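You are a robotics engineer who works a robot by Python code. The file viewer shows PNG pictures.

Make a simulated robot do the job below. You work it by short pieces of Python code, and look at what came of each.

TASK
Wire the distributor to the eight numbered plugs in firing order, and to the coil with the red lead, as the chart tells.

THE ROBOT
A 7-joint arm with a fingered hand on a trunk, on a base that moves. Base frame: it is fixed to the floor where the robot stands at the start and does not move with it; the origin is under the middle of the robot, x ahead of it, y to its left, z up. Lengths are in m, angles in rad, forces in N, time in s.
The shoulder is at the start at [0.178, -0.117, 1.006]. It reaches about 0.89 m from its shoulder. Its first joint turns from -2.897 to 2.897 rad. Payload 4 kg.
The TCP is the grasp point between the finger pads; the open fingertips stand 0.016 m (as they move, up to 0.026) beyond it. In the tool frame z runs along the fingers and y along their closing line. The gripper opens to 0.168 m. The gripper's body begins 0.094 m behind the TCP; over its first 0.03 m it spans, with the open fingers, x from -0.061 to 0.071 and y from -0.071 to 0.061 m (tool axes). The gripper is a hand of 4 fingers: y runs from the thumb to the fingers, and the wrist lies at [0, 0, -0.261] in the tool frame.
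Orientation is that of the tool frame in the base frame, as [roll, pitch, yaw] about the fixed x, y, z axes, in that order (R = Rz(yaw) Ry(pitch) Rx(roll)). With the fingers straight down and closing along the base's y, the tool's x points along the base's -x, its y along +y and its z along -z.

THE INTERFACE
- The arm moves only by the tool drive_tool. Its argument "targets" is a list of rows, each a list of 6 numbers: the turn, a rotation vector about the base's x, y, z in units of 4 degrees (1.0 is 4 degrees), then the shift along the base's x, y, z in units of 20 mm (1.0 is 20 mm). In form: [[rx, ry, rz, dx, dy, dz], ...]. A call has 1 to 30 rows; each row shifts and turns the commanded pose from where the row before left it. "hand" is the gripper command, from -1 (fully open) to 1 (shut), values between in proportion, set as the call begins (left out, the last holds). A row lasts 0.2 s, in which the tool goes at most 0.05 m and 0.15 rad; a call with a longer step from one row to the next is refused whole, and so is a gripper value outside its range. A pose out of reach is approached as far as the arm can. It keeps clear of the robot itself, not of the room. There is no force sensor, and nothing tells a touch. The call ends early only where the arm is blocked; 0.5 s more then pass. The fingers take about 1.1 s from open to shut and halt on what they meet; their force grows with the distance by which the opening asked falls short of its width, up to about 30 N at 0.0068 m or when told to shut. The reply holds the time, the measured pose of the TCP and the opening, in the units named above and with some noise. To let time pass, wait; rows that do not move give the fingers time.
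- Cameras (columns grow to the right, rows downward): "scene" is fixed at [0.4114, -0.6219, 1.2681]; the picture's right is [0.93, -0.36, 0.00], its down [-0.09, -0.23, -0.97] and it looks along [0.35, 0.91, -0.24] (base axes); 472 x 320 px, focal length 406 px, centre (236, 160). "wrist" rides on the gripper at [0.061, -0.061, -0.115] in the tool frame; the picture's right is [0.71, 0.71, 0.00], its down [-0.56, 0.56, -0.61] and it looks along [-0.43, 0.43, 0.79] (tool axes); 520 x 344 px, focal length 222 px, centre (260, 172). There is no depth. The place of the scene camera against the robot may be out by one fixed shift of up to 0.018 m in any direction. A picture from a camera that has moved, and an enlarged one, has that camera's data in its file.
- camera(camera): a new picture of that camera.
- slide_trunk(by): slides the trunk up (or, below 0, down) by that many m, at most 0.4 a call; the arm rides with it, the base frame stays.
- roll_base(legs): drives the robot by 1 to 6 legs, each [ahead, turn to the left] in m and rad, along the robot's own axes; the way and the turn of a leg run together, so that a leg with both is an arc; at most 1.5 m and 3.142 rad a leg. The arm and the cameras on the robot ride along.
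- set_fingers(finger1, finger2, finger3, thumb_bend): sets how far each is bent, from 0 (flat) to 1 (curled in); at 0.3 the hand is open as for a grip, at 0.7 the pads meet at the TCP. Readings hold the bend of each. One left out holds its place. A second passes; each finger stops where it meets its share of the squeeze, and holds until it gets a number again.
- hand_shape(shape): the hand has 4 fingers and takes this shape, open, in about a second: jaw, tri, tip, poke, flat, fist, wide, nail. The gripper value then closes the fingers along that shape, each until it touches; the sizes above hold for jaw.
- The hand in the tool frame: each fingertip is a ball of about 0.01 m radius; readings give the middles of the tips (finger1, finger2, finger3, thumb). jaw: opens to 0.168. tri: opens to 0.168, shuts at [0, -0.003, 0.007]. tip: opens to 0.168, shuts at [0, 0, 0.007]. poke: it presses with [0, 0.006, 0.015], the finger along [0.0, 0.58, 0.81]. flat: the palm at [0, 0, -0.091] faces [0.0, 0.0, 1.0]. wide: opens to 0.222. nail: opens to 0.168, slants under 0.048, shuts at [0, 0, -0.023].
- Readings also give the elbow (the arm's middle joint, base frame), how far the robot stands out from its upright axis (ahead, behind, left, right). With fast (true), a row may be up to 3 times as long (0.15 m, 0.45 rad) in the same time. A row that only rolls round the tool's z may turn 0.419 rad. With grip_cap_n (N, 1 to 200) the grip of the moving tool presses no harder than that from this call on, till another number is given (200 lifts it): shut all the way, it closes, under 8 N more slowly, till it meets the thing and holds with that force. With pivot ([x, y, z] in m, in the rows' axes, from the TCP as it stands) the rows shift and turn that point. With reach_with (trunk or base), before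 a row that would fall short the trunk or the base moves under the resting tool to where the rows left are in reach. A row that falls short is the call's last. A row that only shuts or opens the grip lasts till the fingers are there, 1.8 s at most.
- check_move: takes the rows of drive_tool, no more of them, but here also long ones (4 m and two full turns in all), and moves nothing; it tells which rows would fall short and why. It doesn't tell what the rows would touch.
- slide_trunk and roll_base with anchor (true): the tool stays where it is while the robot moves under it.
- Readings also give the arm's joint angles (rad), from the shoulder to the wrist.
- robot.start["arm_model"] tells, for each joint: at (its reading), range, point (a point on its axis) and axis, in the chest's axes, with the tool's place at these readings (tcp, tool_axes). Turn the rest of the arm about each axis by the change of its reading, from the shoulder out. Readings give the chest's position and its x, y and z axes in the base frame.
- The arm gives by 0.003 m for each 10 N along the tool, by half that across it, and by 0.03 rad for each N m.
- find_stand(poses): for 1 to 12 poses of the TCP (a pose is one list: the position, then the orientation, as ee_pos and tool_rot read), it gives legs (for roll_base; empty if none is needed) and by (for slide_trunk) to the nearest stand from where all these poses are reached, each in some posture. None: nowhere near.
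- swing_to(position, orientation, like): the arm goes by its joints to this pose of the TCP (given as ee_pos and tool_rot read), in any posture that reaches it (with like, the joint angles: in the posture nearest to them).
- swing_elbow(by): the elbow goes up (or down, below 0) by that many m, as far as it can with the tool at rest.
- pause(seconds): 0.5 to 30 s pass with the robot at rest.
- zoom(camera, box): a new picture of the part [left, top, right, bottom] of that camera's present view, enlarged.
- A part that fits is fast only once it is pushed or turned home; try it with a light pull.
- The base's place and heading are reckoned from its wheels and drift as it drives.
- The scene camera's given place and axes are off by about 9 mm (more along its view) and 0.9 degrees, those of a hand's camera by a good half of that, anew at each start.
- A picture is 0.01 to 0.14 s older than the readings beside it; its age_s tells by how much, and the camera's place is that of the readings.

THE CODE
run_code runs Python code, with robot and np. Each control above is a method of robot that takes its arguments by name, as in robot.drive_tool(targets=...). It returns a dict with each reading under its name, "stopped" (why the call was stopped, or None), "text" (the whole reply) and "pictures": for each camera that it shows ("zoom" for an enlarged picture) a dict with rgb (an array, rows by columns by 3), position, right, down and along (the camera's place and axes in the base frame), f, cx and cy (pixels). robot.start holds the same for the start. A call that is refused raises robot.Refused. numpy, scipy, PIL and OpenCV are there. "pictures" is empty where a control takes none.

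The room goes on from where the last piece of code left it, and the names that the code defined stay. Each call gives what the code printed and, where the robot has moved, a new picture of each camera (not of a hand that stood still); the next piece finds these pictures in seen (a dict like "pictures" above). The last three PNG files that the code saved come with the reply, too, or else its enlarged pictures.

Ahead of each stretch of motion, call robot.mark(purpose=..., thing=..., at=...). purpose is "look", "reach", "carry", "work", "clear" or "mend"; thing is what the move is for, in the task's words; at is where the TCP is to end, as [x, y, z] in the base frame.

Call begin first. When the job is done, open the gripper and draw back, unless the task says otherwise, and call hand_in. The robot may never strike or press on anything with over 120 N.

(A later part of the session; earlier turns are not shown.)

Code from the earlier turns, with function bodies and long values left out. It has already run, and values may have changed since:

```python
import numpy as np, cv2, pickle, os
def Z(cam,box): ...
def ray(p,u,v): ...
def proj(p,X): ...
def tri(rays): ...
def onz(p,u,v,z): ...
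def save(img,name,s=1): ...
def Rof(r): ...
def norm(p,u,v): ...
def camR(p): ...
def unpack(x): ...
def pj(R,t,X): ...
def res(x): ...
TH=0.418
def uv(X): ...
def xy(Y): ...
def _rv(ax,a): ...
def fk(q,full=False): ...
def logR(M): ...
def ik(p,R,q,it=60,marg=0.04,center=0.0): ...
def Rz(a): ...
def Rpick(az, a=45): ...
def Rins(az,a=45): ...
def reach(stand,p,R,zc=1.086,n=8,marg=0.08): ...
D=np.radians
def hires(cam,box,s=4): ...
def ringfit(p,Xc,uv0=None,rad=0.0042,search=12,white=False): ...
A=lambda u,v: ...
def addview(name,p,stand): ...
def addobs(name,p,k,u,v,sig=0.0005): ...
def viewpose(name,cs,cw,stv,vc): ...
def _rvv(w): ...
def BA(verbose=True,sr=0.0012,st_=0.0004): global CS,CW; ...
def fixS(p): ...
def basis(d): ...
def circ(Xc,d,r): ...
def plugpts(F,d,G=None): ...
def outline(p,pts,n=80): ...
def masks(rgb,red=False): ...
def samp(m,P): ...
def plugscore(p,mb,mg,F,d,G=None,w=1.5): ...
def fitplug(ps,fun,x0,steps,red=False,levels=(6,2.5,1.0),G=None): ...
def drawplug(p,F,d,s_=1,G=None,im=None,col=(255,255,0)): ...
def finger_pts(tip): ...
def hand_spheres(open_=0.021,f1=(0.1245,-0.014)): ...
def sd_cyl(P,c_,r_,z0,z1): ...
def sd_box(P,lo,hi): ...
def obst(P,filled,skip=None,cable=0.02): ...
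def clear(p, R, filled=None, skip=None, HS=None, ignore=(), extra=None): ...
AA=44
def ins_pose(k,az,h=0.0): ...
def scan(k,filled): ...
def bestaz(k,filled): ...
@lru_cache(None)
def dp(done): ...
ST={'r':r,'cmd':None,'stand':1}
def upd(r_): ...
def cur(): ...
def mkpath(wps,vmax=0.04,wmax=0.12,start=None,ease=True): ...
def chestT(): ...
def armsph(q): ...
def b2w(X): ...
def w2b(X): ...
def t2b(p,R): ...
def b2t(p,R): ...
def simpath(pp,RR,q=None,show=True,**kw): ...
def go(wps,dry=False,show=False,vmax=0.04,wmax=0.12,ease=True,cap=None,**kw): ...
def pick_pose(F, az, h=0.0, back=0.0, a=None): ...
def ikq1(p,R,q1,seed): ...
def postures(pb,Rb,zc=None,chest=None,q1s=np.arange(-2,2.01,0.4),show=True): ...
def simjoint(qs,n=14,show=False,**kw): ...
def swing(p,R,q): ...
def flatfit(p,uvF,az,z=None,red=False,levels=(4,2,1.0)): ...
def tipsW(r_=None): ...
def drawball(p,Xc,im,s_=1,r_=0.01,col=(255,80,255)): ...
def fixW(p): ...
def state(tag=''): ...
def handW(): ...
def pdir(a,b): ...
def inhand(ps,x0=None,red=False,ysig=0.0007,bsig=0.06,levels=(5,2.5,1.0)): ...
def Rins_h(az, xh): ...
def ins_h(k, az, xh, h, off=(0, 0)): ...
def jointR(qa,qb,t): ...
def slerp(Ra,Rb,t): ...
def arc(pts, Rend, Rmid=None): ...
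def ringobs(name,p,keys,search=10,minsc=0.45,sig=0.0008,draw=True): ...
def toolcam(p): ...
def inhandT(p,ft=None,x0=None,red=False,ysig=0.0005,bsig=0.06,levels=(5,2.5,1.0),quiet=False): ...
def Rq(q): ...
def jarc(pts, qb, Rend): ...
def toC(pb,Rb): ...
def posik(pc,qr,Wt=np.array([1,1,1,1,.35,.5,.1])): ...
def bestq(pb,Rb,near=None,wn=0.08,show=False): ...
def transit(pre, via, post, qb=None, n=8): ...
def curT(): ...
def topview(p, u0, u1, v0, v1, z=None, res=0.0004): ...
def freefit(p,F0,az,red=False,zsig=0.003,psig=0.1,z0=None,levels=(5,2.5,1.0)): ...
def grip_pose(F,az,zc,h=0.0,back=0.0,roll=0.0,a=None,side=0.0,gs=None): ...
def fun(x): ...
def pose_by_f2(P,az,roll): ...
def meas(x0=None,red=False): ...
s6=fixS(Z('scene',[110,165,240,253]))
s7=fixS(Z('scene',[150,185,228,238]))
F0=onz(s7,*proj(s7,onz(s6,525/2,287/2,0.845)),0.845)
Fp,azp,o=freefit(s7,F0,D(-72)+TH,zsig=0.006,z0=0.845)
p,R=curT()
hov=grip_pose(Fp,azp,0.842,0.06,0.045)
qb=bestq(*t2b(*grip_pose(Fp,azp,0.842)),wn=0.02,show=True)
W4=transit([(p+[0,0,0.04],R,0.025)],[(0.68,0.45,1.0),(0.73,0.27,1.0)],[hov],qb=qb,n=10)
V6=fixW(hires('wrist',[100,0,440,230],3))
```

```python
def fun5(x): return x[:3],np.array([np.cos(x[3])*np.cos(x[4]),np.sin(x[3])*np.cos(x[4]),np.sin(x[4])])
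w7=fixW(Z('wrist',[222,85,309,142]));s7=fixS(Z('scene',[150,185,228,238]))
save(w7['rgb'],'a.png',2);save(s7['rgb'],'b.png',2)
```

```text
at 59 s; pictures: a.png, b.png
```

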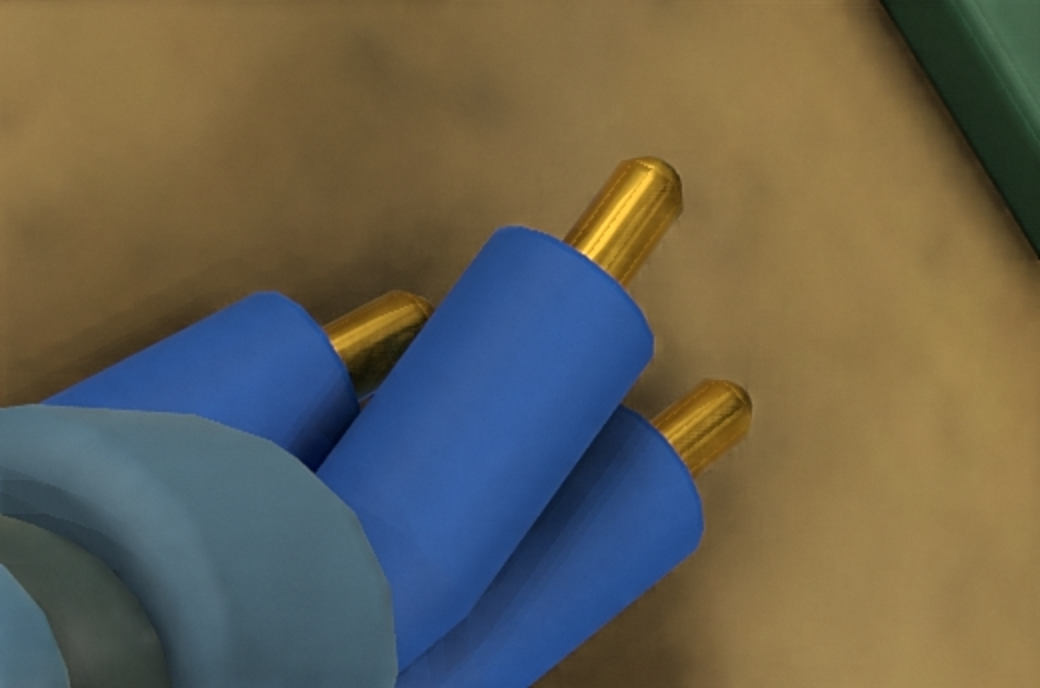

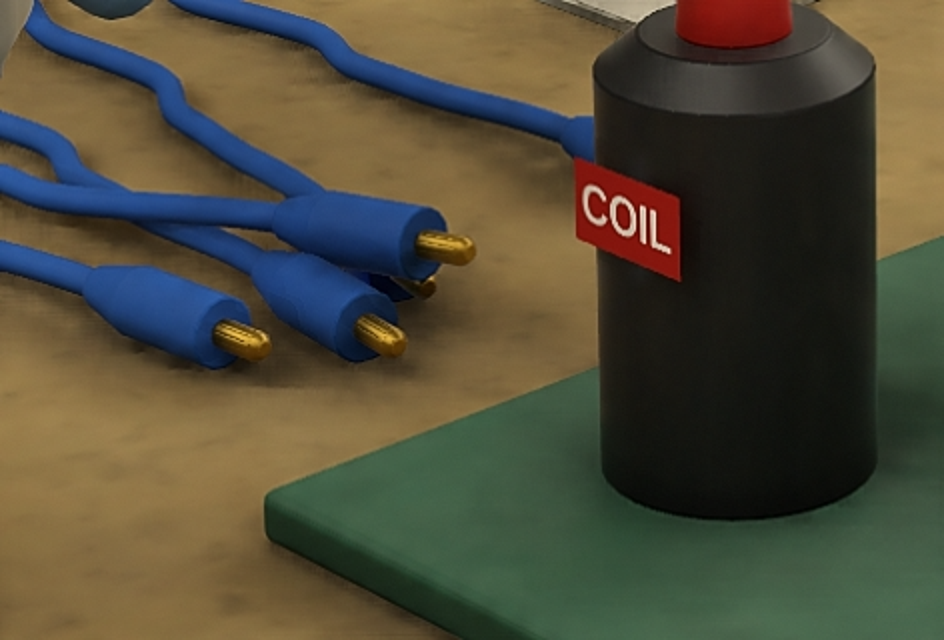

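```python
T_=lambda w,s_:tri([ray(w7,w[0]/2,w[1]/2),ray(s7,s_[0]/2,s_[1]/2)])
for n,w,s_ in (('L2',(648,190),(461,250)),('L4',(724,408),(392,342)),('L5',(405,320),(424,284)),('L2F',(573,298),(424,243)),('L4F',(655,472),(367,326))):
    X_,e=T_(w,s_);print(n,uv(X_),np.round(e,4))
x2,sc_=fitplug([w7,s7],fun5,np.r_[T_((573,298),(424,243))[0],D(-78)+TH,0.07],[.001,.001,.001,.04,.04],levels=(3,1.5,1));print(uv(x2[:3]),np.degrees([x2[3]-TH,x2[4]]),sc_)
F4,d4,_=flatfit(s7,(367/2,326/2),D(-95)+TH,levels=(2,1));print('L4',uv(F4),uv(d4))
t5=onz(w7,405/2,320/2,0.8297);e5=onz(w7,262/2,292/2,0.8345)-onz(w7,45/2,403/2,0.8345);d5=e5/np.linalg.norm(e5);F5=t5-0.011*d5;print('L5',uv(F5),uv(d5))
im=drawplug(w7,*fun5(x2));drawplug(w7,F4,d4,im=im,col=(0,255,0));drawplug(w7,F5,d5,im=im,col=(255,0,0));save(im,'a.png')
def sdplug(P,F,d_):
    s_=np.clip(-(P-F)@d_,0,0.042);rr=np.interp(s_,[0,0.028,0.042],[0.008,0.008,0.0048]);return np.linalg.norm(P-F+np.multiply.outer(s_,d_),axis=-1)-rr
F2_,d2=fun5(x2);lat=np.cross([0,0,1],d2);lat/=np.linalg.norm(lat)
for s_ in (0.012,0.018,0.024):
    g_=F2_-d2*s_;out=[]
    for y in (-0.024,-0.02,-0.016,0.016,0.02,0.024):
        zs=np.arange(0.8307,0.86,0.0002);P=g_+lat*y+np.outer(zs-g_[2],[0,0,1]);ok=(sdplug(P,F4,d4)>0.009)&(sdplug(P,F5,d5)>0.009);out.append(zs[np.where(~ok)[0].max()+1] if (~ok).any() else zs[0])
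    print(s_,'axis z',g_[2].round(4),np.round(out,4))
```

```text
L2 [0.7617 0.0807 0.8443] [0.0005 0.0005]
L4 [0.739  0.0771 0.8298] [0.0006 0.0006]
L5 [0.7649 0.0987 0.8296] [0.0006 0.0006]
L2F [0.7595 0.0918 0.8432] [0.0002 0.0002]
L4F [0.7396 0.0872 0.8303] [0.0004 0.0004]
[0.7598 0.0916 0.8429] [-79.4016   5.3613] 0.2767233842288294
L4 [0.7392 0.0878 0.8297] [-0.1056 -0.9944  0.    ]
L5 [0.7678 0.1091 0.8297] [-0.2215 -0.9752  0.    ]
0.012 axis z 0.8417 [0.8455 0.8467 0.8467 0.8457 0.8437 0.8403]
0.018 axis z 0.8412 [0.8447 0.8463 0.8467 0.8465 0.8451 0.8427]
0.024 axis z 0.8406 [0.8437 0.8457 0.8467 0.8467 0.8461 0.8445]
at 59 s; pictures: a.png
```

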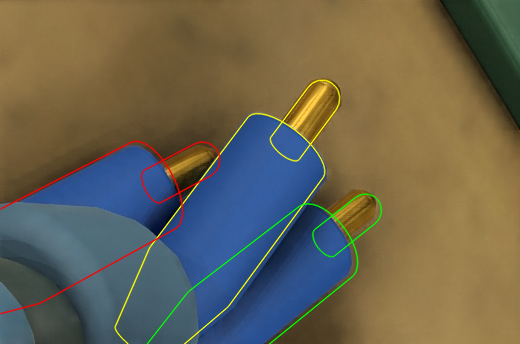

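```python
Fp=uv(x2[:3]);azp=x2[3]-TH
go([t2b(*grip_pose(Fp,azp,0.862,0,0.008))+(0.03,),t2b(*grip_pose(Fp,azp,0.8472,gs=0.019))+(0.008,)],cap=8);state()
r=upd(robot.set_fingers(finger2=0.685,thumb_bend=0.685));state()
w8=Z('wrist',[205,105,335,191]);s8=fixS(Z('scene',[150,180,228,233]));save(w8['rgb'],'a.png');save(s8['rgb'],'b.png')
```

```text
t 60.7 at [0.7549 0.1157 0.854 ] err mm [-0.4 -0.1  1.2] rot [0.    0.005 0.001] q [-0.08, -1.107, 0.621, 2.136, 0.688, 0.953, -2.59] trunk 1.0842
 t 60.7 err [-0.4 -0.1  1.2] [0.    0.005 0.001] bend [0.04, 0.63, 1.0, 0.63] f2 [0.0003, 0.024, 0.0075] th [-0.0001, -0.0238, 0.0073] f3 [0.024, 0.0003, -0.0516] tipz [0.8489 0.8486]
 t 62.0 err [-0.7  0.   1.5] [0.    0.005 0.001] bend [0.04, 0.66, 1.0, 0.68] f2 [0.0, 0.018, 0.0065] th [-0.0002, -0.0142, 0.0073] f3 [0.024, 0.0003, -0.0516] tipz [0.8497 0.8488]
at 62 s; pictures: scene, wrist, a.png, b.png
```

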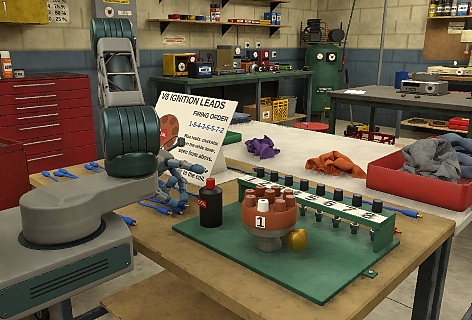

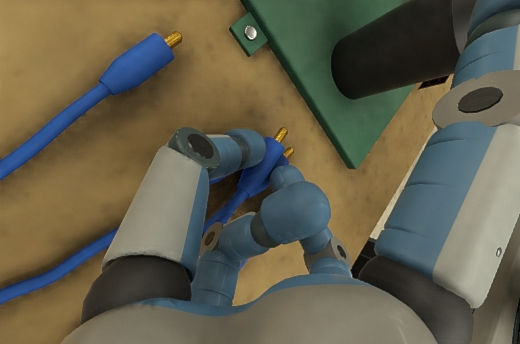

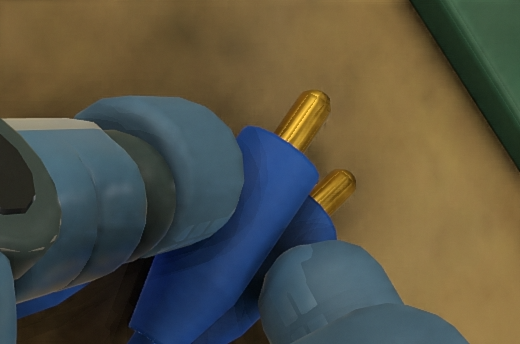

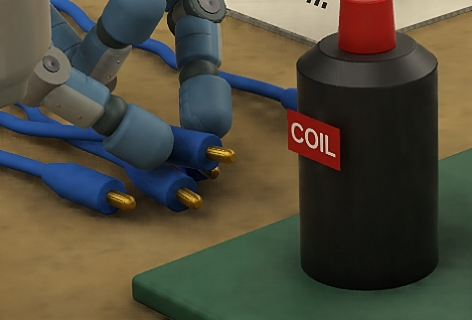

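```python
def seat(w,s_,x0,ft=None,hp=None,red=False,levels=(3,1.5,1)):
    # plug in the tool frame from both cameras
    p,R=hp or handW();ft=np.array(ST['r']['fingertips'] if ft is None else ft);mid=(ft[1]+ft[3])/2;wf=fixW(w) if hp is None else w
    fun=lambda x:(p+R@x[:3],R@pdir(x[3],x[4]))
    x,sc_=fitplug([wf,s_],fun,x0,[.0015,.0015,.0015,.05,.05],red=red,levels=levels);d_=pdir(x[3],x[4]);sl=(x[:3]-mid)@d_;g_=x[:3]-d_*sl-mid
    print('F',x[:3],'a %.1f b %.1f'%tuple(np.degrees(x[3:])),'grip %.1f'%(sl*1000),'out %.1f'%(1000*g_@[-d_[2],0,d_[0]]),'y %.1f'%(g_[1]*1000),'sep %.1f'%(1000*np.linalg.norm(ft[1]-ft[3])),'score %.2f'%sc_)
    i1=drawplug(wf,*fun(x));i2=drawplug(s_,*fun(x))
    for t in ft[[1,3]]: drawball(wf,p+R@t,i1,r_=0.009);drawball(s_,p+R@t,i2,r_=0.009)
    return x,np.hstack([i1[:320],i2])
def x_from_world(F,d_):
    p,R=handW();dt=R.T@d_;return np.r_[R.T@(F-p),np.arctan2(dt[2],dt[0]),np.arcsin(dt[1])]
p,R=ST['cmd'];go([(p+[0,0,-0.005],R,0.005)]);r=upd(robot.set_fingers(finger2=0.685,thumb_bend=0.685));state()
w8=Z('wrist',[205,105,335,191]);s8=fixS(Z('scene',[150,180,228,233]))
xh,im=seat(w8,s8,x_from_world(*fun5(x2)));save(im,'a.png')
```

```text
t 63.0 at [0.7525 0.116  0.8527] err mm [-2.7 -0.8  4.9] rot [-0.007  0.005 -0.002] q [-0.084, -1.1, 0.632, 2.129, 0.689, 0.956, -2.594] trunk 1.0855
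 t 64.1 err [-2.6 -0.5  5.1] [-0.009  0.003 -0.003] bend [0.04, 0.67, 1.0, 0.68] f2 [0.0003, 0.016, 0.0068] th [0.0003, -0.0135, 0.0067] f3 [0.024, 0.0003, -0.0516] tipz [0.8484 0.8482]
F [ 0.0092 -0.0014  0.025 ] a 42.7 b 2.0 grip 18.8 out 7.3 y -3.3 sep 29.5 score 0.22
at 64 s; pictures: scene, wrist, a.png
```

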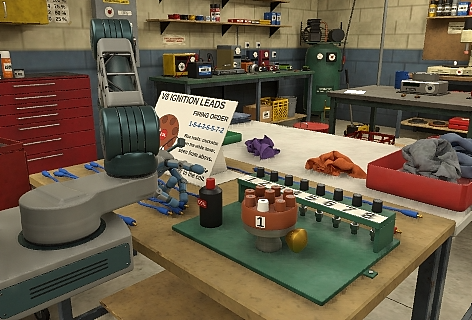

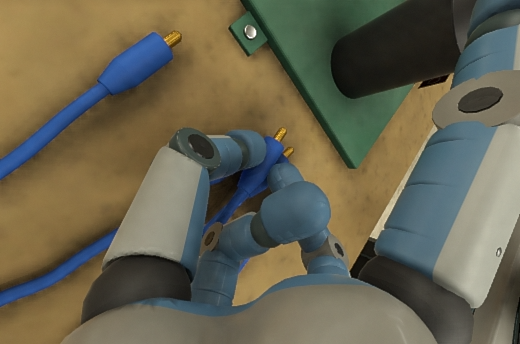

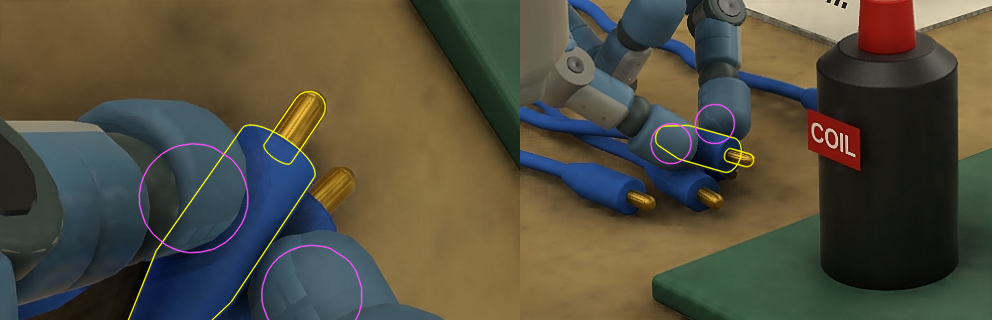

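```python
robot.mark(purpose='mend',thing='first blue lead, near plug off its neighbours',at=t2b(*grip_pose([0.812,0.088],D(-70),0.833))[0].tolist())
p,R=ST['cmd'];go([(p+[0,0,0.010],R,0.006),t2b(*grip_pose([0.785,0.090],D(-75),0.853))+(0.012,),t2b(*grip_pose([0.812,0.088],D(-70),0.848))+(0.012,)],cap=4);state()
w8=Z('wrist',[205,105,335,191]);s8=fixS(Z('scene',[160,175,238,228]));save(np.hstack([w8['rgb'][:320],s8['rgb']]),'a.png')
```

```text
t 66.2 at [0.8036 0.114  0.8544] err mm [-0.6  2.1  0.8] rot [-0.002 -0.002 -0.001] q [-0.066, -1.07, 0.648, 2.108, 0.796, 0.82, -2.824] trunk 1.085
 t 66.2 err [-0.6  2.1  0.8] [-0.002 -0.002 -0.001] bend [0.04, 0.66, 1.0, 0.68] f2 [-0.0004, 0.0167, 0.0073] th [0.0003, -0.0135, 0.0067] f3 [0.024, 0.0003, -0.0516] tipz [0.8489 0.8498]
at 66 s; pictures: scene, wrist, a.png
```

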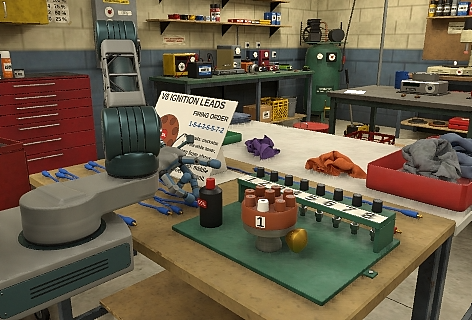

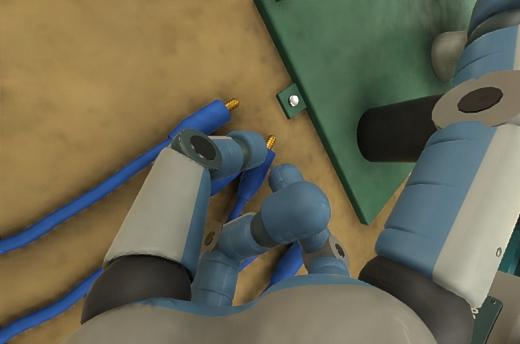

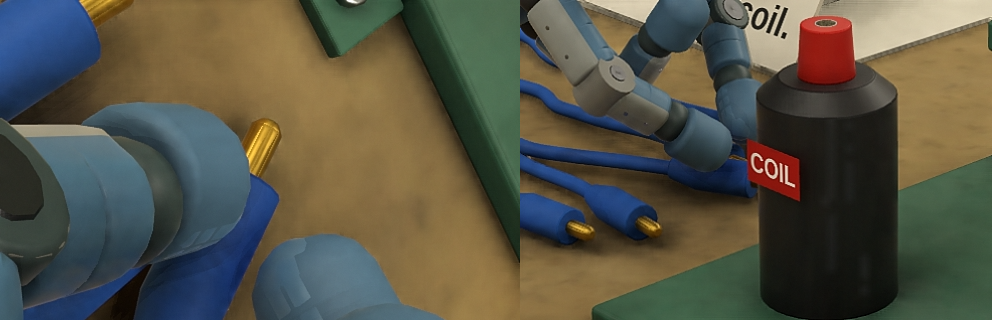

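```python
upd(robot.set_fingers(finger2=0.635,thumb_bend=0.635))
go([t2b(*grip_pose([0.80,0.095],D(-66),0.833,0.05,0.04))],vmax=0.025,cap=20);state()
V7=fixW(hires('wrist',[100,20,400,260],3));im,tp=topview(V7,0.68,0.90,0.02,0.26,res=0.00035);save(im,'a.png')
s8=fixS(Z('scene',[140,175,228,235]));save(s8['rgb'],'b.png',2)
```

```text
t 69.0 at [0.7743 0.1538 0.8891] err mm [ 1.2 -0.5  0.5] rot [ 0.003 -0.002  0.   ] q [-0.162, -1.126, 0.536, 2.131, 0.845, 0.932, -2.843] trunk 1.0852
 t 69.0 err [ 1.2 -0.5  0.5] [ 0.003 -0.002  0.   ] bend [0.04, 0.63, 1.0, 0.63] f2 [-0.0001, 0.0241, 0.0063] th [0.0006, -0.0241, 0.0073] f3 [0.024, 0.0003, -0.0516] tipz [0.8844 0.8843]
at 69 s; pictures: scene, wrist, a.png, b.png
```

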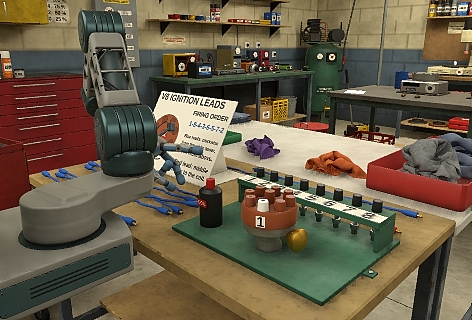

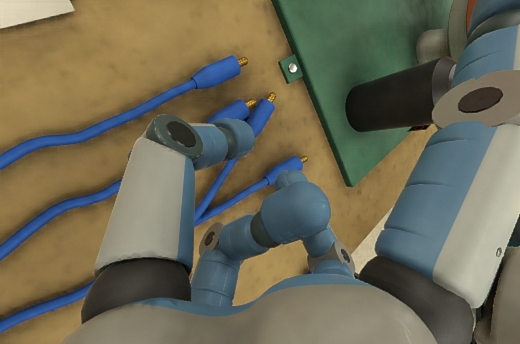

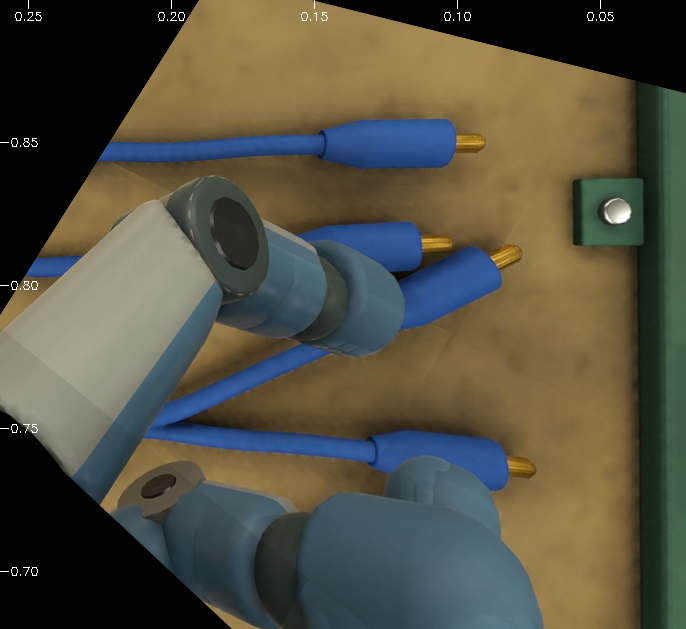

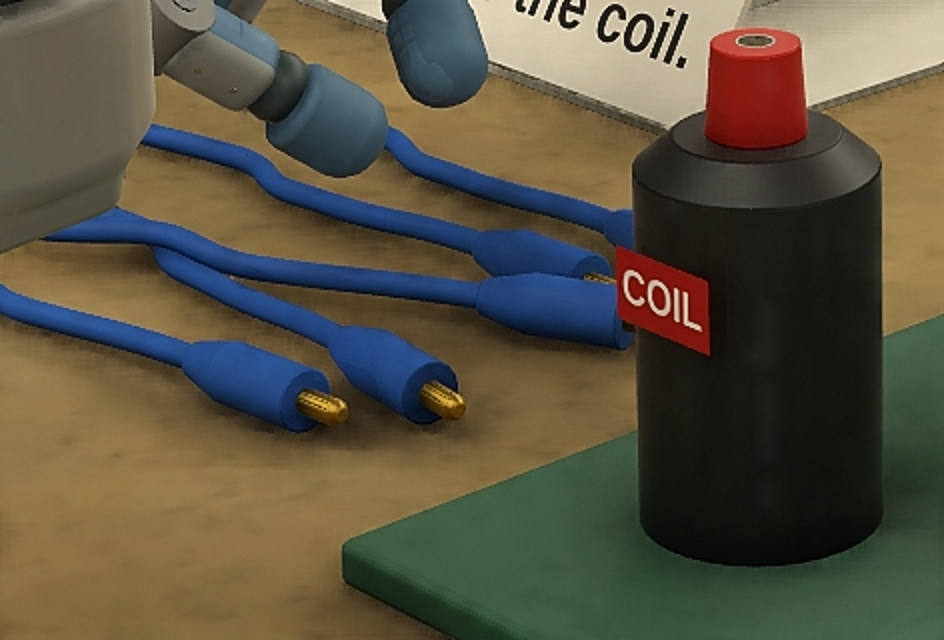

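```python
im=None;PL={}
for k,(u,v,az) in dict(L2=(0.806,0.089,-63),L5=(0.8135,0.115,-88),L6=(0.850,0.104,-90),L4=(0.737,0.087,-94)).items():
    F,dd,sc_=flatfit(V7,proj(V7,xy([u,v,0.8297])),D(az)+TH,levels=(2.5,1.2));PL[k]=(uv(F),uv(dd));print(k,uv(F),np.degrees(np.arctan2(dd[1],dd[0])-TH).round(1),round(sc_,2));im=drawplug(V7,F,dd,im=im)
save(im[60:560,200:700],'a.png')
```

```text
L2 [0.8065 0.0934 0.8297] -63.9 0.43
L5 [0.8143 0.1184 0.8297] -87.1 0.31
L6 [0.8495 0.1072 0.8297] -89.4 0.53
L4 [0.7391 0.0901 0.8297] -95.9 0.4
at 69 s; pictures: a.png
```

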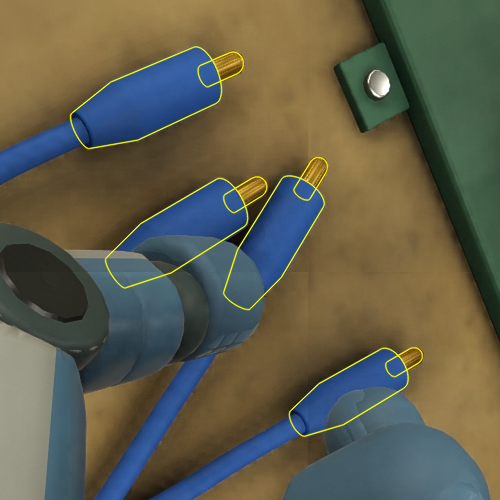

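```python
upd(robot.set_fingers(finger2=0.65,thumb_bend=0.65));ft=np.array(ST['r']['fingertips'])
def pose_by(i,P,az,roll=0):
    d_=np.array([np.cos(az),np.sin(az),0]);R=_rv(d_,D(roll))@Rpick(az,AA);return t2b(np.array(P)-R@ft[i],R)
A_=D(-72)
go([pose_by(3,[0.826,0.089,0.853],A_)+(0.025,),pose_by(3,[0.826,0.087,0.8345],A_)+(0.01,)],cap=8);state()
go([pose_by(3,[0.799,0.090,0.834],D(-75))+(0.01,),pose_by(3,[0.797,0.112,0.834],D(-78))+(0.01,)]);state()
V8=fixW(hires('wrist',[170,70,350,230],3));im,tp=topview(V8,0.72,0.86,0.05,0.18,res=0.0003)
for t in uv(tipsW()[[1,3]]): cv2.circle(im,tp(t),30,(255,0,255))
save(im,'a.png');s8=fixS(Z('scene',[150,180,228,233]));save(s8['rgb'],'b.png')
```

```text
t 71.8 at [0.8048 0.0852 0.8409] err mm [-0.4  0.1  2.1] rot [-0.004 -0.004 -0.002] q [-0.031, -1.049, 0.67, 2.157, 0.754, 0.756, -2.772] trunk 1.0852
 t 71.8 err [-0.4  0.1  2.1] [-0.004 -0.004 -0.002] bend [0.04, 0.65, 1.0, 0.65] f2 [-0.0004, 0.0205, 0.008] th [0.0003, -0.0205, 0.0063] f3 [0.024, 0.0003, -0.0516] tipz [0.8349 0.8366]
t 73.7 at [0.7766 0.112  0.8392] err mm [0.7 0.  0.9] rot [-0.002 -0.004 -0.003] q [-0.068, -1.072, 0.689, 2.089, 0.716, 0.894, -2.648] trunk 1.085
 t 73.7 err [0.7 0.  0.9] [-0.002 -0.004 -0.003] bend [0.04, 0.65, 1.0, 0.64] f2 [0.0003, 0.021, 0.007] th [-0.0003, -0.0222, 0.0065] f3 [0.024, 0.0003, -0.0516] tipz [0.8344 0.8344]
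at 74 s; pictures: scene, wrist, a.png, b.png
```

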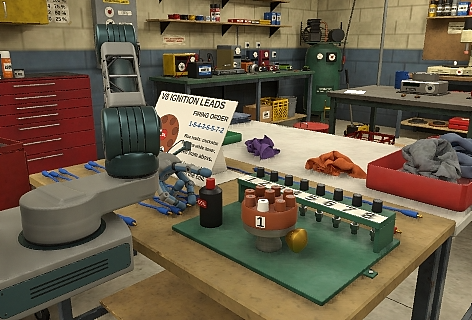

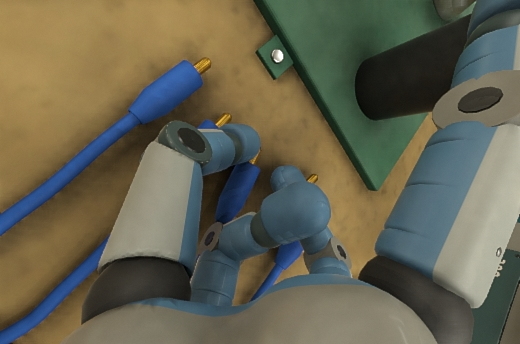

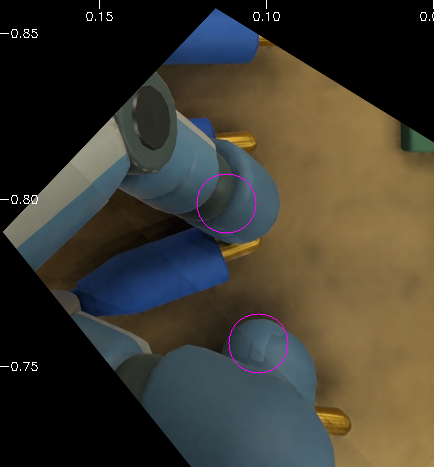

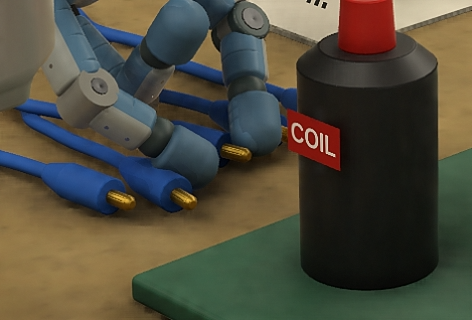

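```python
F,dd,sc_=flatfit(V8,proj(V8,xy([0.783,0.116,0.8297])),D(-68)+TH,levels=(3,1.5));Fp=uv(F);azp=np.arctan2(dd[1],dd[0])-TH;print(Fp,np.degrees(azp),sc_)
save(drawplug(V8,F,dd),'a.png')
p,R=curT();g0=grip_pose(Fp,azp,0.8325,side=-0.0015)
go([t2b(p+[0.002,0.001,0.008],R)+(0.008,),t2b(g0[0]+[0,0,0.009],g0[1])+(0.015,),t2b(*g0)+(0.006,)]);state()
w8=Z('wrist',[205,105,335,191]);s8=fixS(Z('scene',[150,180,228,233]))
xh,im=seat(w8,s8,x_from_world(F,dd));save(im,'b.png')
```

```text
[0.7855 0.1166 0.8297] -70.12203523920037 0.471526456047598
t 76.7 at [0.7778 0.1407 0.8393] err mm [-0.3 -0.5  1.2] rot [ 0.001  0.    -0.002] q [-0.12, -1.1, 0.696, 2.086, 0.74, 0.859, -2.709] trunk 1.085
 t 76.7 err [-0.3 -0.5  1.2] [ 0.001  0.    -0.002] bend [0.04, 0.65, 1.0, 0.66] f2 [0.0003, 0.0197, 0.0076] th [0.0002, -0.0192, 0.0073] f3 [0.024, 0.0003, -0.0516] tipz [0.834  0.8342]
F [0.0122 0.0004 0.0255] a 46.0 b 0.4 grip 21.3 out 3.9 y 0.0 sep 38.9 score 0.34
at 77 s; pictures: scene, wrist, a.png, b.png
```

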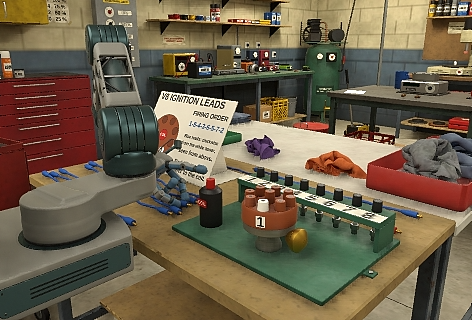

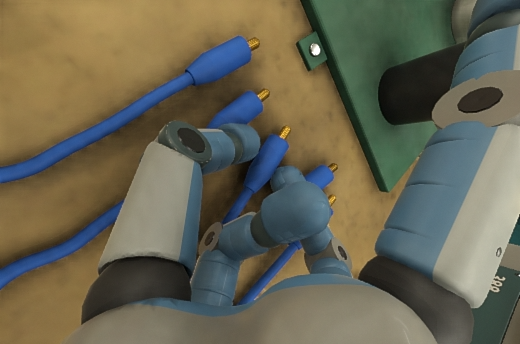

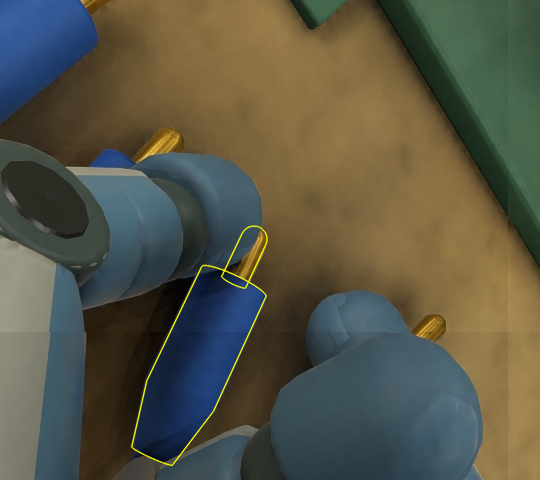

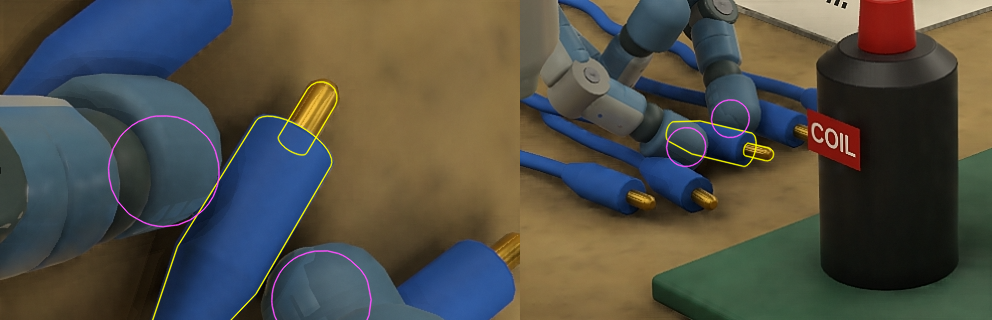

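```python
robot.mark(purpose='reach',thing='first blue lead, near plug',at=cur()[0].tolist())
r=upd(robot.set_fingers(finger2=0.685,thumb_bend=0.685));state()
F5,d5,_=flatfit(fixW(w8) if False else V8,proj(V8,xy([0.817,0.118,0.8297])),D(-87)+TH,levels=(2,1))
wv=fixW(Z('wrist',[180,60,310,146]));F5,d5,sc_=flatfit(wv,proj(wv,xy([0.817,0.118,0.8297])),D(-85)+TH,levels=(5,2.5,1));print(uv(F5),uv(d5),sc_)
save(drawplug(wv,F5,d5),'a.png')
w8=Z('wrist',[205,105,335,191]);s8=fixS(Z('scene',[150,180,228,233]))
xh,im=seat(w8,s8,xh);save(im,'b.png')
```

```text
t 78.4 err [-0.3 -0.5  1.1] [-0.001  0.001 -0.001] bend [0.04, 0.65, 1.0, 0.68] f2 [0.0008, 0.0188, 0.0089] th [0.0008, -0.0117, 0.0062] f3 [0.024, 0.0003, -0.0516] tipz [0.8334 0.8353]
[0.8188 0.1175 0.8297] [ 0.0794 -0.9968  0.    ] 0.30357176549431564
F [0.0124 0.0018 0.0255] a 45.6 b -1.2 grip 21.0 out 4.3 y -1.3 sep 30.6 score 0.31
at 80 s; pictures: scene, wrist, a.png, b.png
```

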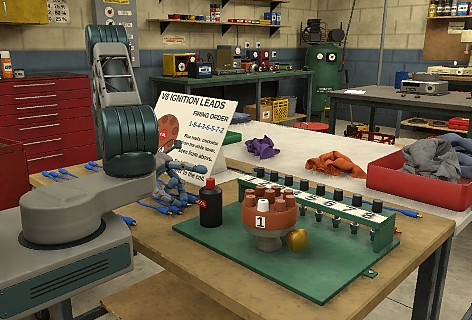

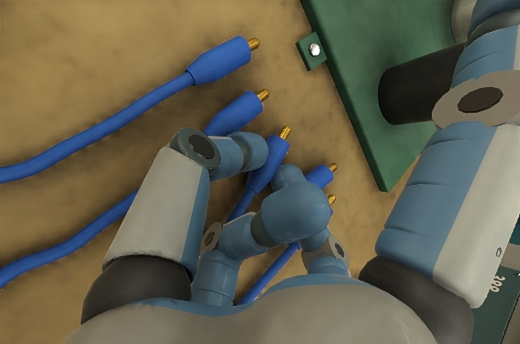

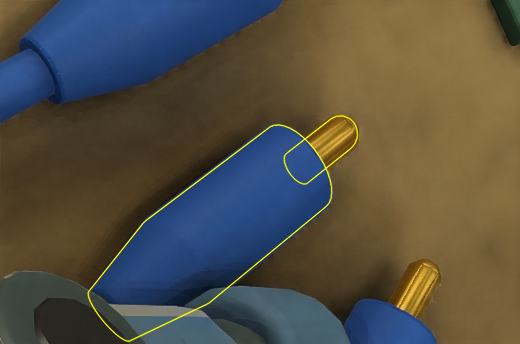

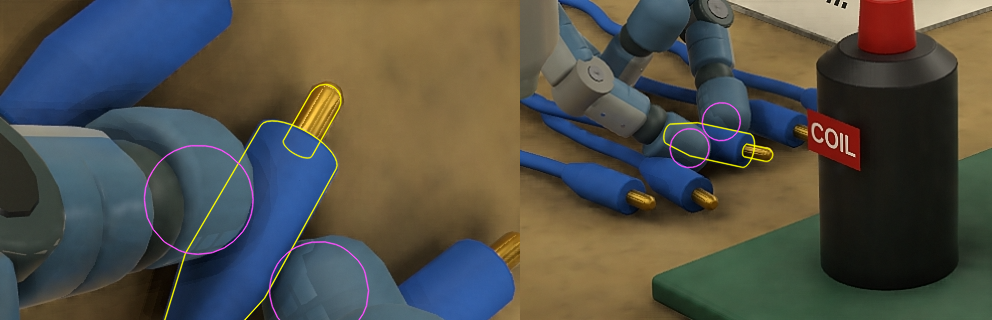

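```python
robot.mark(purpose='work',thing='first blue lead, seat the plug in the pinch',at=xy([0.8176,0.136,0.85]).tolist())
def mid_pose(P,az):
    ft=np.array(ST['r']['fingertips']);mid=(ft[1]+ft[3])/2;R=Rpick(az,AA);return t2b(np.array(P)-R@mid,R)
p,R=ST['cmd'];Gp=uv(F5-d5*0.016)
go([(p+[0,0,0.020],R,0.012),mid_pose([Gp[0],Gp[1],0.856],D(-79))+(0.02,),mid_pose([Gp[0],Gp[1],0.8425],D(-79))+(0.007,)]);state()
w8=Z('wrist',[205,105,335,191]);s8=fixS(Z('scene',[160,175,238,228]))
x_=xh.copy();x_[:3]+=[0.002,0,-0.002]
xh2,im=seat(w8,s8,x_);save(im,'b.png')
```

```text
t 82.0 at [0.82   0.1397 0.8479] err mm [ 0.2 -0.1  0.5] rot [-0.004  0.     0.001] q [-0.148, -0.909, 0.775, 1.876, 0.864, 0.942, -2.875] trunk 1.085
 t 82.0 err [ 0.2 -0.1  0.5] [-0.004  0.     0.001] bend [0.04, 0.68, 1.0, 0.68] f2 [-0.0004, 0.013, 0.007] th [0.0005, -0.0134, 0.0074] f3 [0.024, 0.0003, -0.0516] tipz [0.8426 0.8429]
F [0.0085 0.0056 0.0247] a 85.8 b 10.4 grip 18.8 out -7.0 y 2.4 sep 26.4 score 0.06
at 82 s; pictures: scene, wrist, b.png
```

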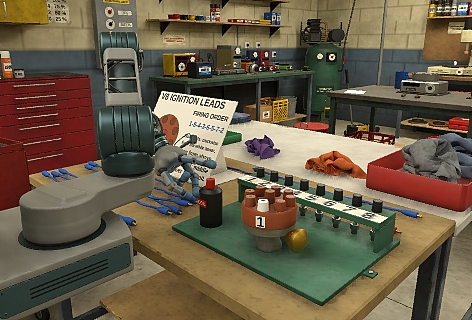

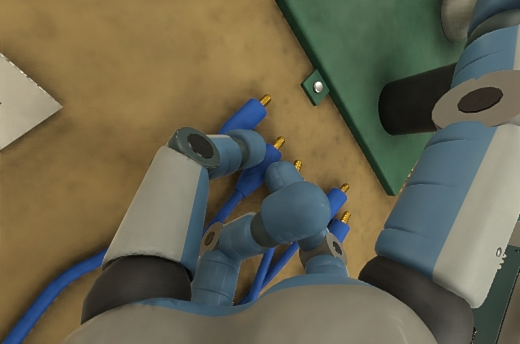

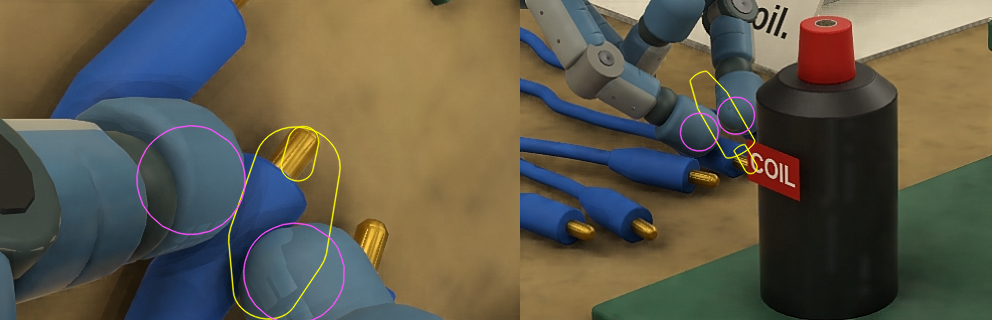

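```python
robot.mark(purpose='mend',thing='first blue lead, near plug',at=xy([0.778,0.14,0.84]).tolist())
s8=fixS(Z('scene',[150,185,228,238]))
F,dd,sc_=flatfit(s8,proj(s8,xy([0.787,0.115,0.8297])),D(-70)+TH,levels=(6,3,1.5));Fp=uv(F);azp=np.arctan2(dd[1],dd[0])-TH;print(Fp,np.degrees(azp),sc_)
save(drawplug(s8,F,dd),'a.png')
if sc_>0.4:
    upd(robot.set_fingers(finger2=0.645,thumb_bend=0.645))
    p,R=curT();g0=grip_pose(Fp,azp,0.8352,side=-0.001)
    go([t2b(p+[0,0,0.012],R)+(0.01,),t2b(g0[0]+[0,0,0.018],g0[1])+(0.02,),t2b(*g0)+(0.008,)]);state()
    w8=Z('wrist',[205,105,335,191]);s8=fixS(Z('scene',[150,180,228,233]))
    xh,im=seat(w8,s8,x_from_world(F,dd));save(im,'b.png')
```

```text
[0.7905 0.1183 0.8297] -71.46853864511637 0.5037530584874642
t 85.3 at [0.7822 0.1446 0.8415] err mm [-1.9  1.3  0.7] rot [ 0.002 -0.001 -0.002] q [-0.147, -1.047, 0.698, 2.063, 0.756, 0.871, -2.73] trunk 1.085
 t 85.3 err [-1.9  1.3  0.7] [ 0.002 -0.001 -0.002] bend [0.04, 0.64, 1.0, 0.64] f2 [0.0001, 0.0223, 0.0065] th [0.0003, -0.0226, 0.0063] f3 [0.024, 0.0003, -0.0516] tipz [0.8368 0.8372]
F [0.0117 0.0004 0.0287] a 48.1 b -5.0 grip 24.1 out 6.4 y 2.6 sep 44.9 score 0.39
at 85 s; pictures: scene, wrist, a.png, b.png
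```

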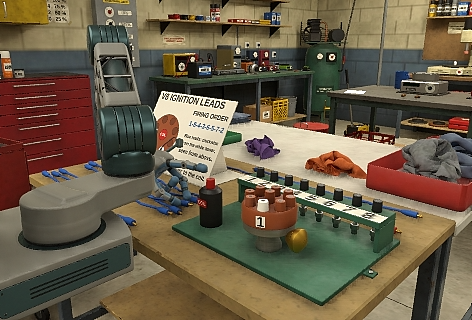

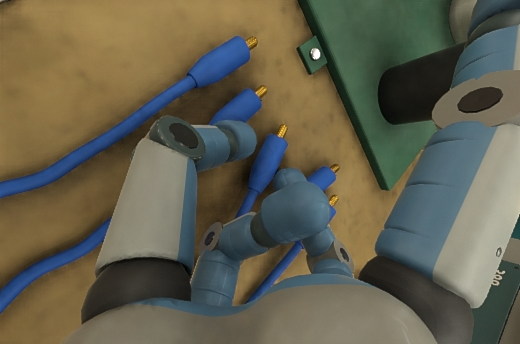

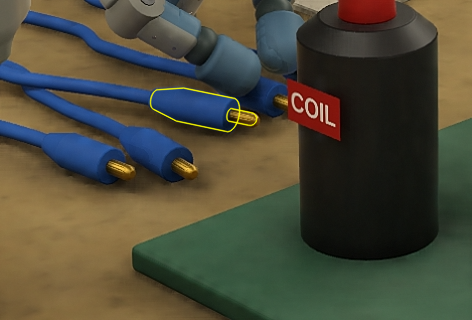

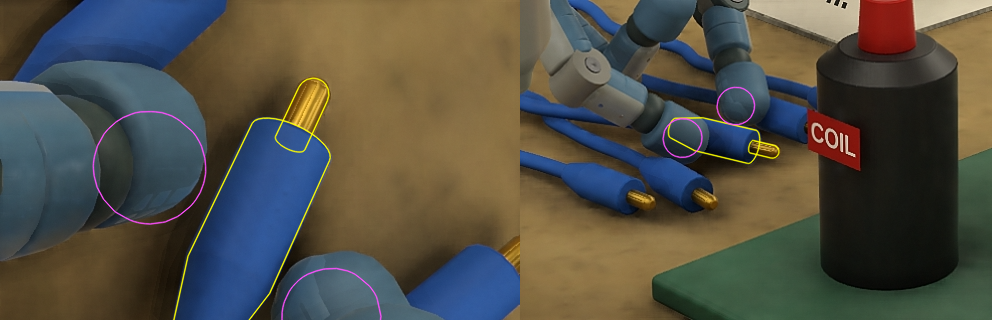

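```python
def plugW(x):
    p,R=handW();return p+R@x[:3],R@pdir(x[3],x[4])
F,dd=plugW(xh);Fp=uv(F);azp=np.arctan2(dd[1],dd[0])-TH;print(Fp,np.degrees(azp))
go([t2b(*grip_pose(Fp,azp,0.8328,gs=0.019))],cap=12);state()
r=upd(robot.set_fingers(finger2=0.72,thumb_bend=0.72));state()
w8=Z('wrist',[205,105,335,191]);s8=fixS(Z('scene',[150,180,228,233]))
xh,im=seat(w8,s8,x_from_world(F,dd));save(im,'b.png')
```

```text
[0.7908 0.1177 0.8289] -66.5869415883529
t 86.1 at [0.7803 0.1394 0.8393] err mm [-0.4 -1.   0.9] rot [ 0.001 -0.    -0.004] q [-0.134, -1.098, 0.675, 2.131, 0.742, 0.808, -2.731] trunk 1.085
 t 86.1 err [-0.4 -1.   0.9] [ 0.001 -0.    -0.004] bend [0.04, 0.64, 1.0, 0.64] f2 [0.0001, 0.0223, 0.0065] th [0.0005, -0.0211, 0.0068] f3 [0.024, 0.0003, -0.0516] tipz [0.8347 0.8348]
 t 87.5 err [-0.7 -1.1  1.1] [ 0.     0.001 -0.006] bend [0.04, 0.62, 1.0, 0.73] f2 [0.0004, 0.0244, 0.0106] th [0.0004, -0.0041, 0.0037] f3 [0.024, 0.0003, -0.0516] tipz [0.8322 0.8371]
F [ 0.0091 -0.002   0.0253] a 35.2 b 12.7 grip 14.4 out 9.6 y -15.3 sep 29.3 score 0.16
at 88 s; pictures: scene, wrist, b.png
```

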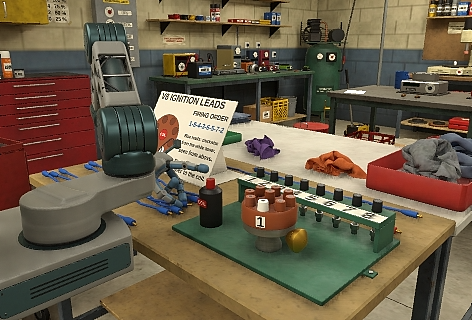

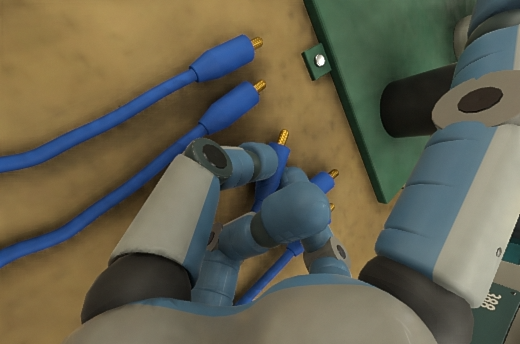

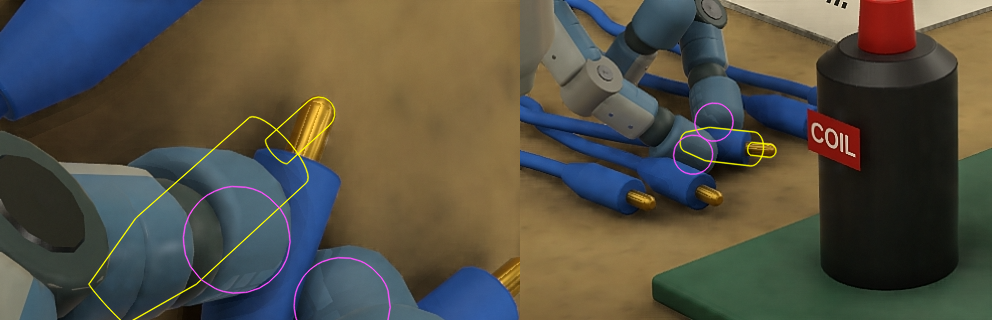

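```python
w8=Z('wrist',[215,115,345,201]);s8=fixS(Z('scene',[150,180,228,233]))
wf=fixW(w8);tipX,e=tri([ray(wf,*proj(wf,onz(fixW(Z('wrist',[205,105,335,191])),318,112,0.83))),ray(s8,250,149)]);print(uv(tipX),e)
d0=xy([np.cos(D(-76)),np.sin(D(-76)),0])
xh,im=seat(w8,s8,x_from_world(tipX-0.011*d0,d0));save(im,'b.png');F,dd=plugW(xh);print(uv(F),uv(dd))
```

```text
[0.7937 0.1077 0.8299] [np.float64(2.4667355872629955e-05), np.float64(2.4667355872590178e-05)]
F [ 0.0091 -0.0019  0.0252] a 35.4 b 12.1 grip 14.6 out 9.4 y -15.1 sep 29.3 score 0.16
[0.7911 0.1181 0.8277] [ 0.1862 -0.9717  0.1453]
at 88 s; pictures: b.png
```

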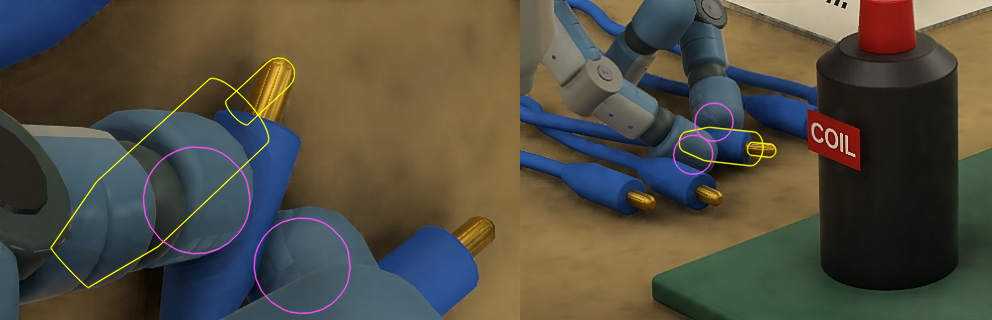

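```python
r=upd(robot.set_fingers(finger2=0.645,thumb_bend=0.65));state()
V8=fixW(hires('wrist',[170,70,350,230],3));im,tp=topview(V8,0.72,0.86,0.06,0.19,z=0.8297,res=0.0003)
for t in uv(tipsW()[[1,3]]): cv2.circle(im,tp(t),30,(255,0,255))
w8=Z('wrist',[215,115,345,201]);mb,mg=masks(w8['rgb']);save(im,'a.png');save(np.hstack([w8['rgb'],np.dstack([mg,0*mg,mb])*255]),'b.png')
```

```text
t 89.0 err [ 0.1 -0.6  0.1] [ 0.001 -0.001  0.002] bend [0.04, 0.61, 1.0, 0.65] f2 [-0.0005, 0.0267, 0.0092] th [-0.0007, -0.0181, 0.0063] f3 [0.024, 0.0003, -0.0516] tipz [0.8315 0.8335]
at 89 s; pictures: scene, wrist, a.png, b.png
```

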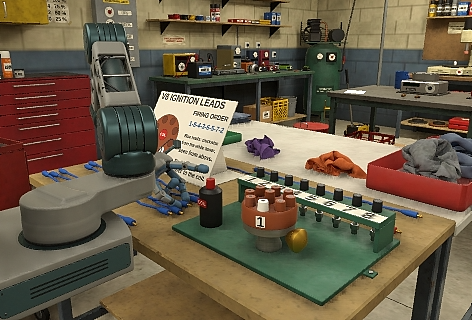

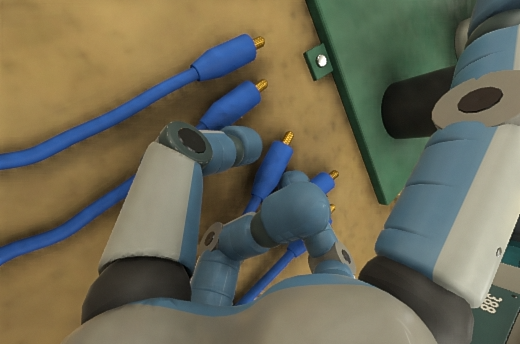

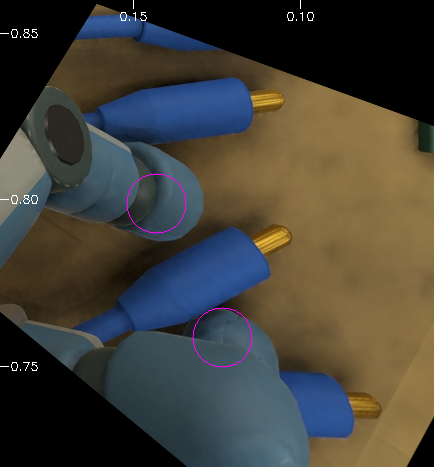

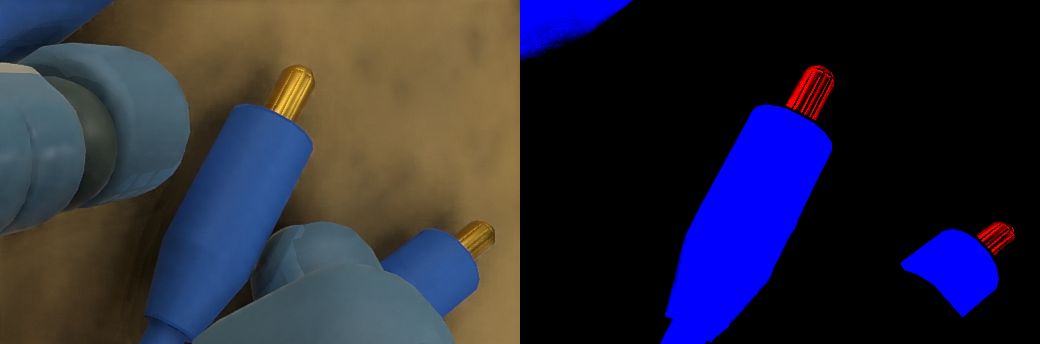

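```python
wf=fixW(w8);F,dd,sc_=flatfit(wf,(281,128),D(-63)+TH);Fp=uv(F);azp=np.arctan2(dd[1],dd[0])-TH;print(Fp,np.degrees(azp),sc_)
s8=fixS(Z('scene',[150,180,228,233]));F_,d_,sc_=flatfit(s8,proj(s8,F),azp+TH,levels=(2,1));print(uv(F_),np.degrees(np.arctan2(d_[1],d_[0])-TH),sc_)
p,R=curT();g0=grip_pose(Fp,azp,0.8420,gs=0.019)
go([t2b(p+[0,0,0.006],R)+(0.006,),t2b(*g0)+(0.006,)],cap=8)
r=upd(robot.set_fingers(finger2=0.678,thumb_bend=0.678));state()
w8=Z('wrist',[205,105,335,191]);s8=fixS(Z('scene',[150,180,228,233]))
xh,im=seat(w8,s8,x_from_world(F,dd));save(im,'b.png')
```

```text
[0.7845 0.1157 0.8297] -62.04968248193087 0.3730902494608342
[0.7855 0.1136 0.8297] -72.4756086835082 0.3200516563608236
t 90.4 at [0.7748 0.1371 0.8474] err mm [ 1.6  0.5 -0.2] rot [0.    0.001 0.004] q [-0.098, -1.203, 0.621, 2.197, 0.742, 0.787, -2.74] trunk 1.0852
 t 91.5 err [ 1.4  0.9 -0.2] [0.    0.001 0.004] bend [0.04, 0.67, 1.0, 0.67] f2 [0.0003, 0.0166, 0.0068] th [-0.0001, -0.0161, 0.0069] f3 [0.024, 0.0003, -0.0516] tipz [0.8427 0.8424]
F [ 0.0051 -0.0016  0.029 ] a 46.9 b 2.4 grip 19.5 out 11.5 y -2.7 sep 32.7 score 0.30
at 92 s; pictures: scene, wrist, b.png
```

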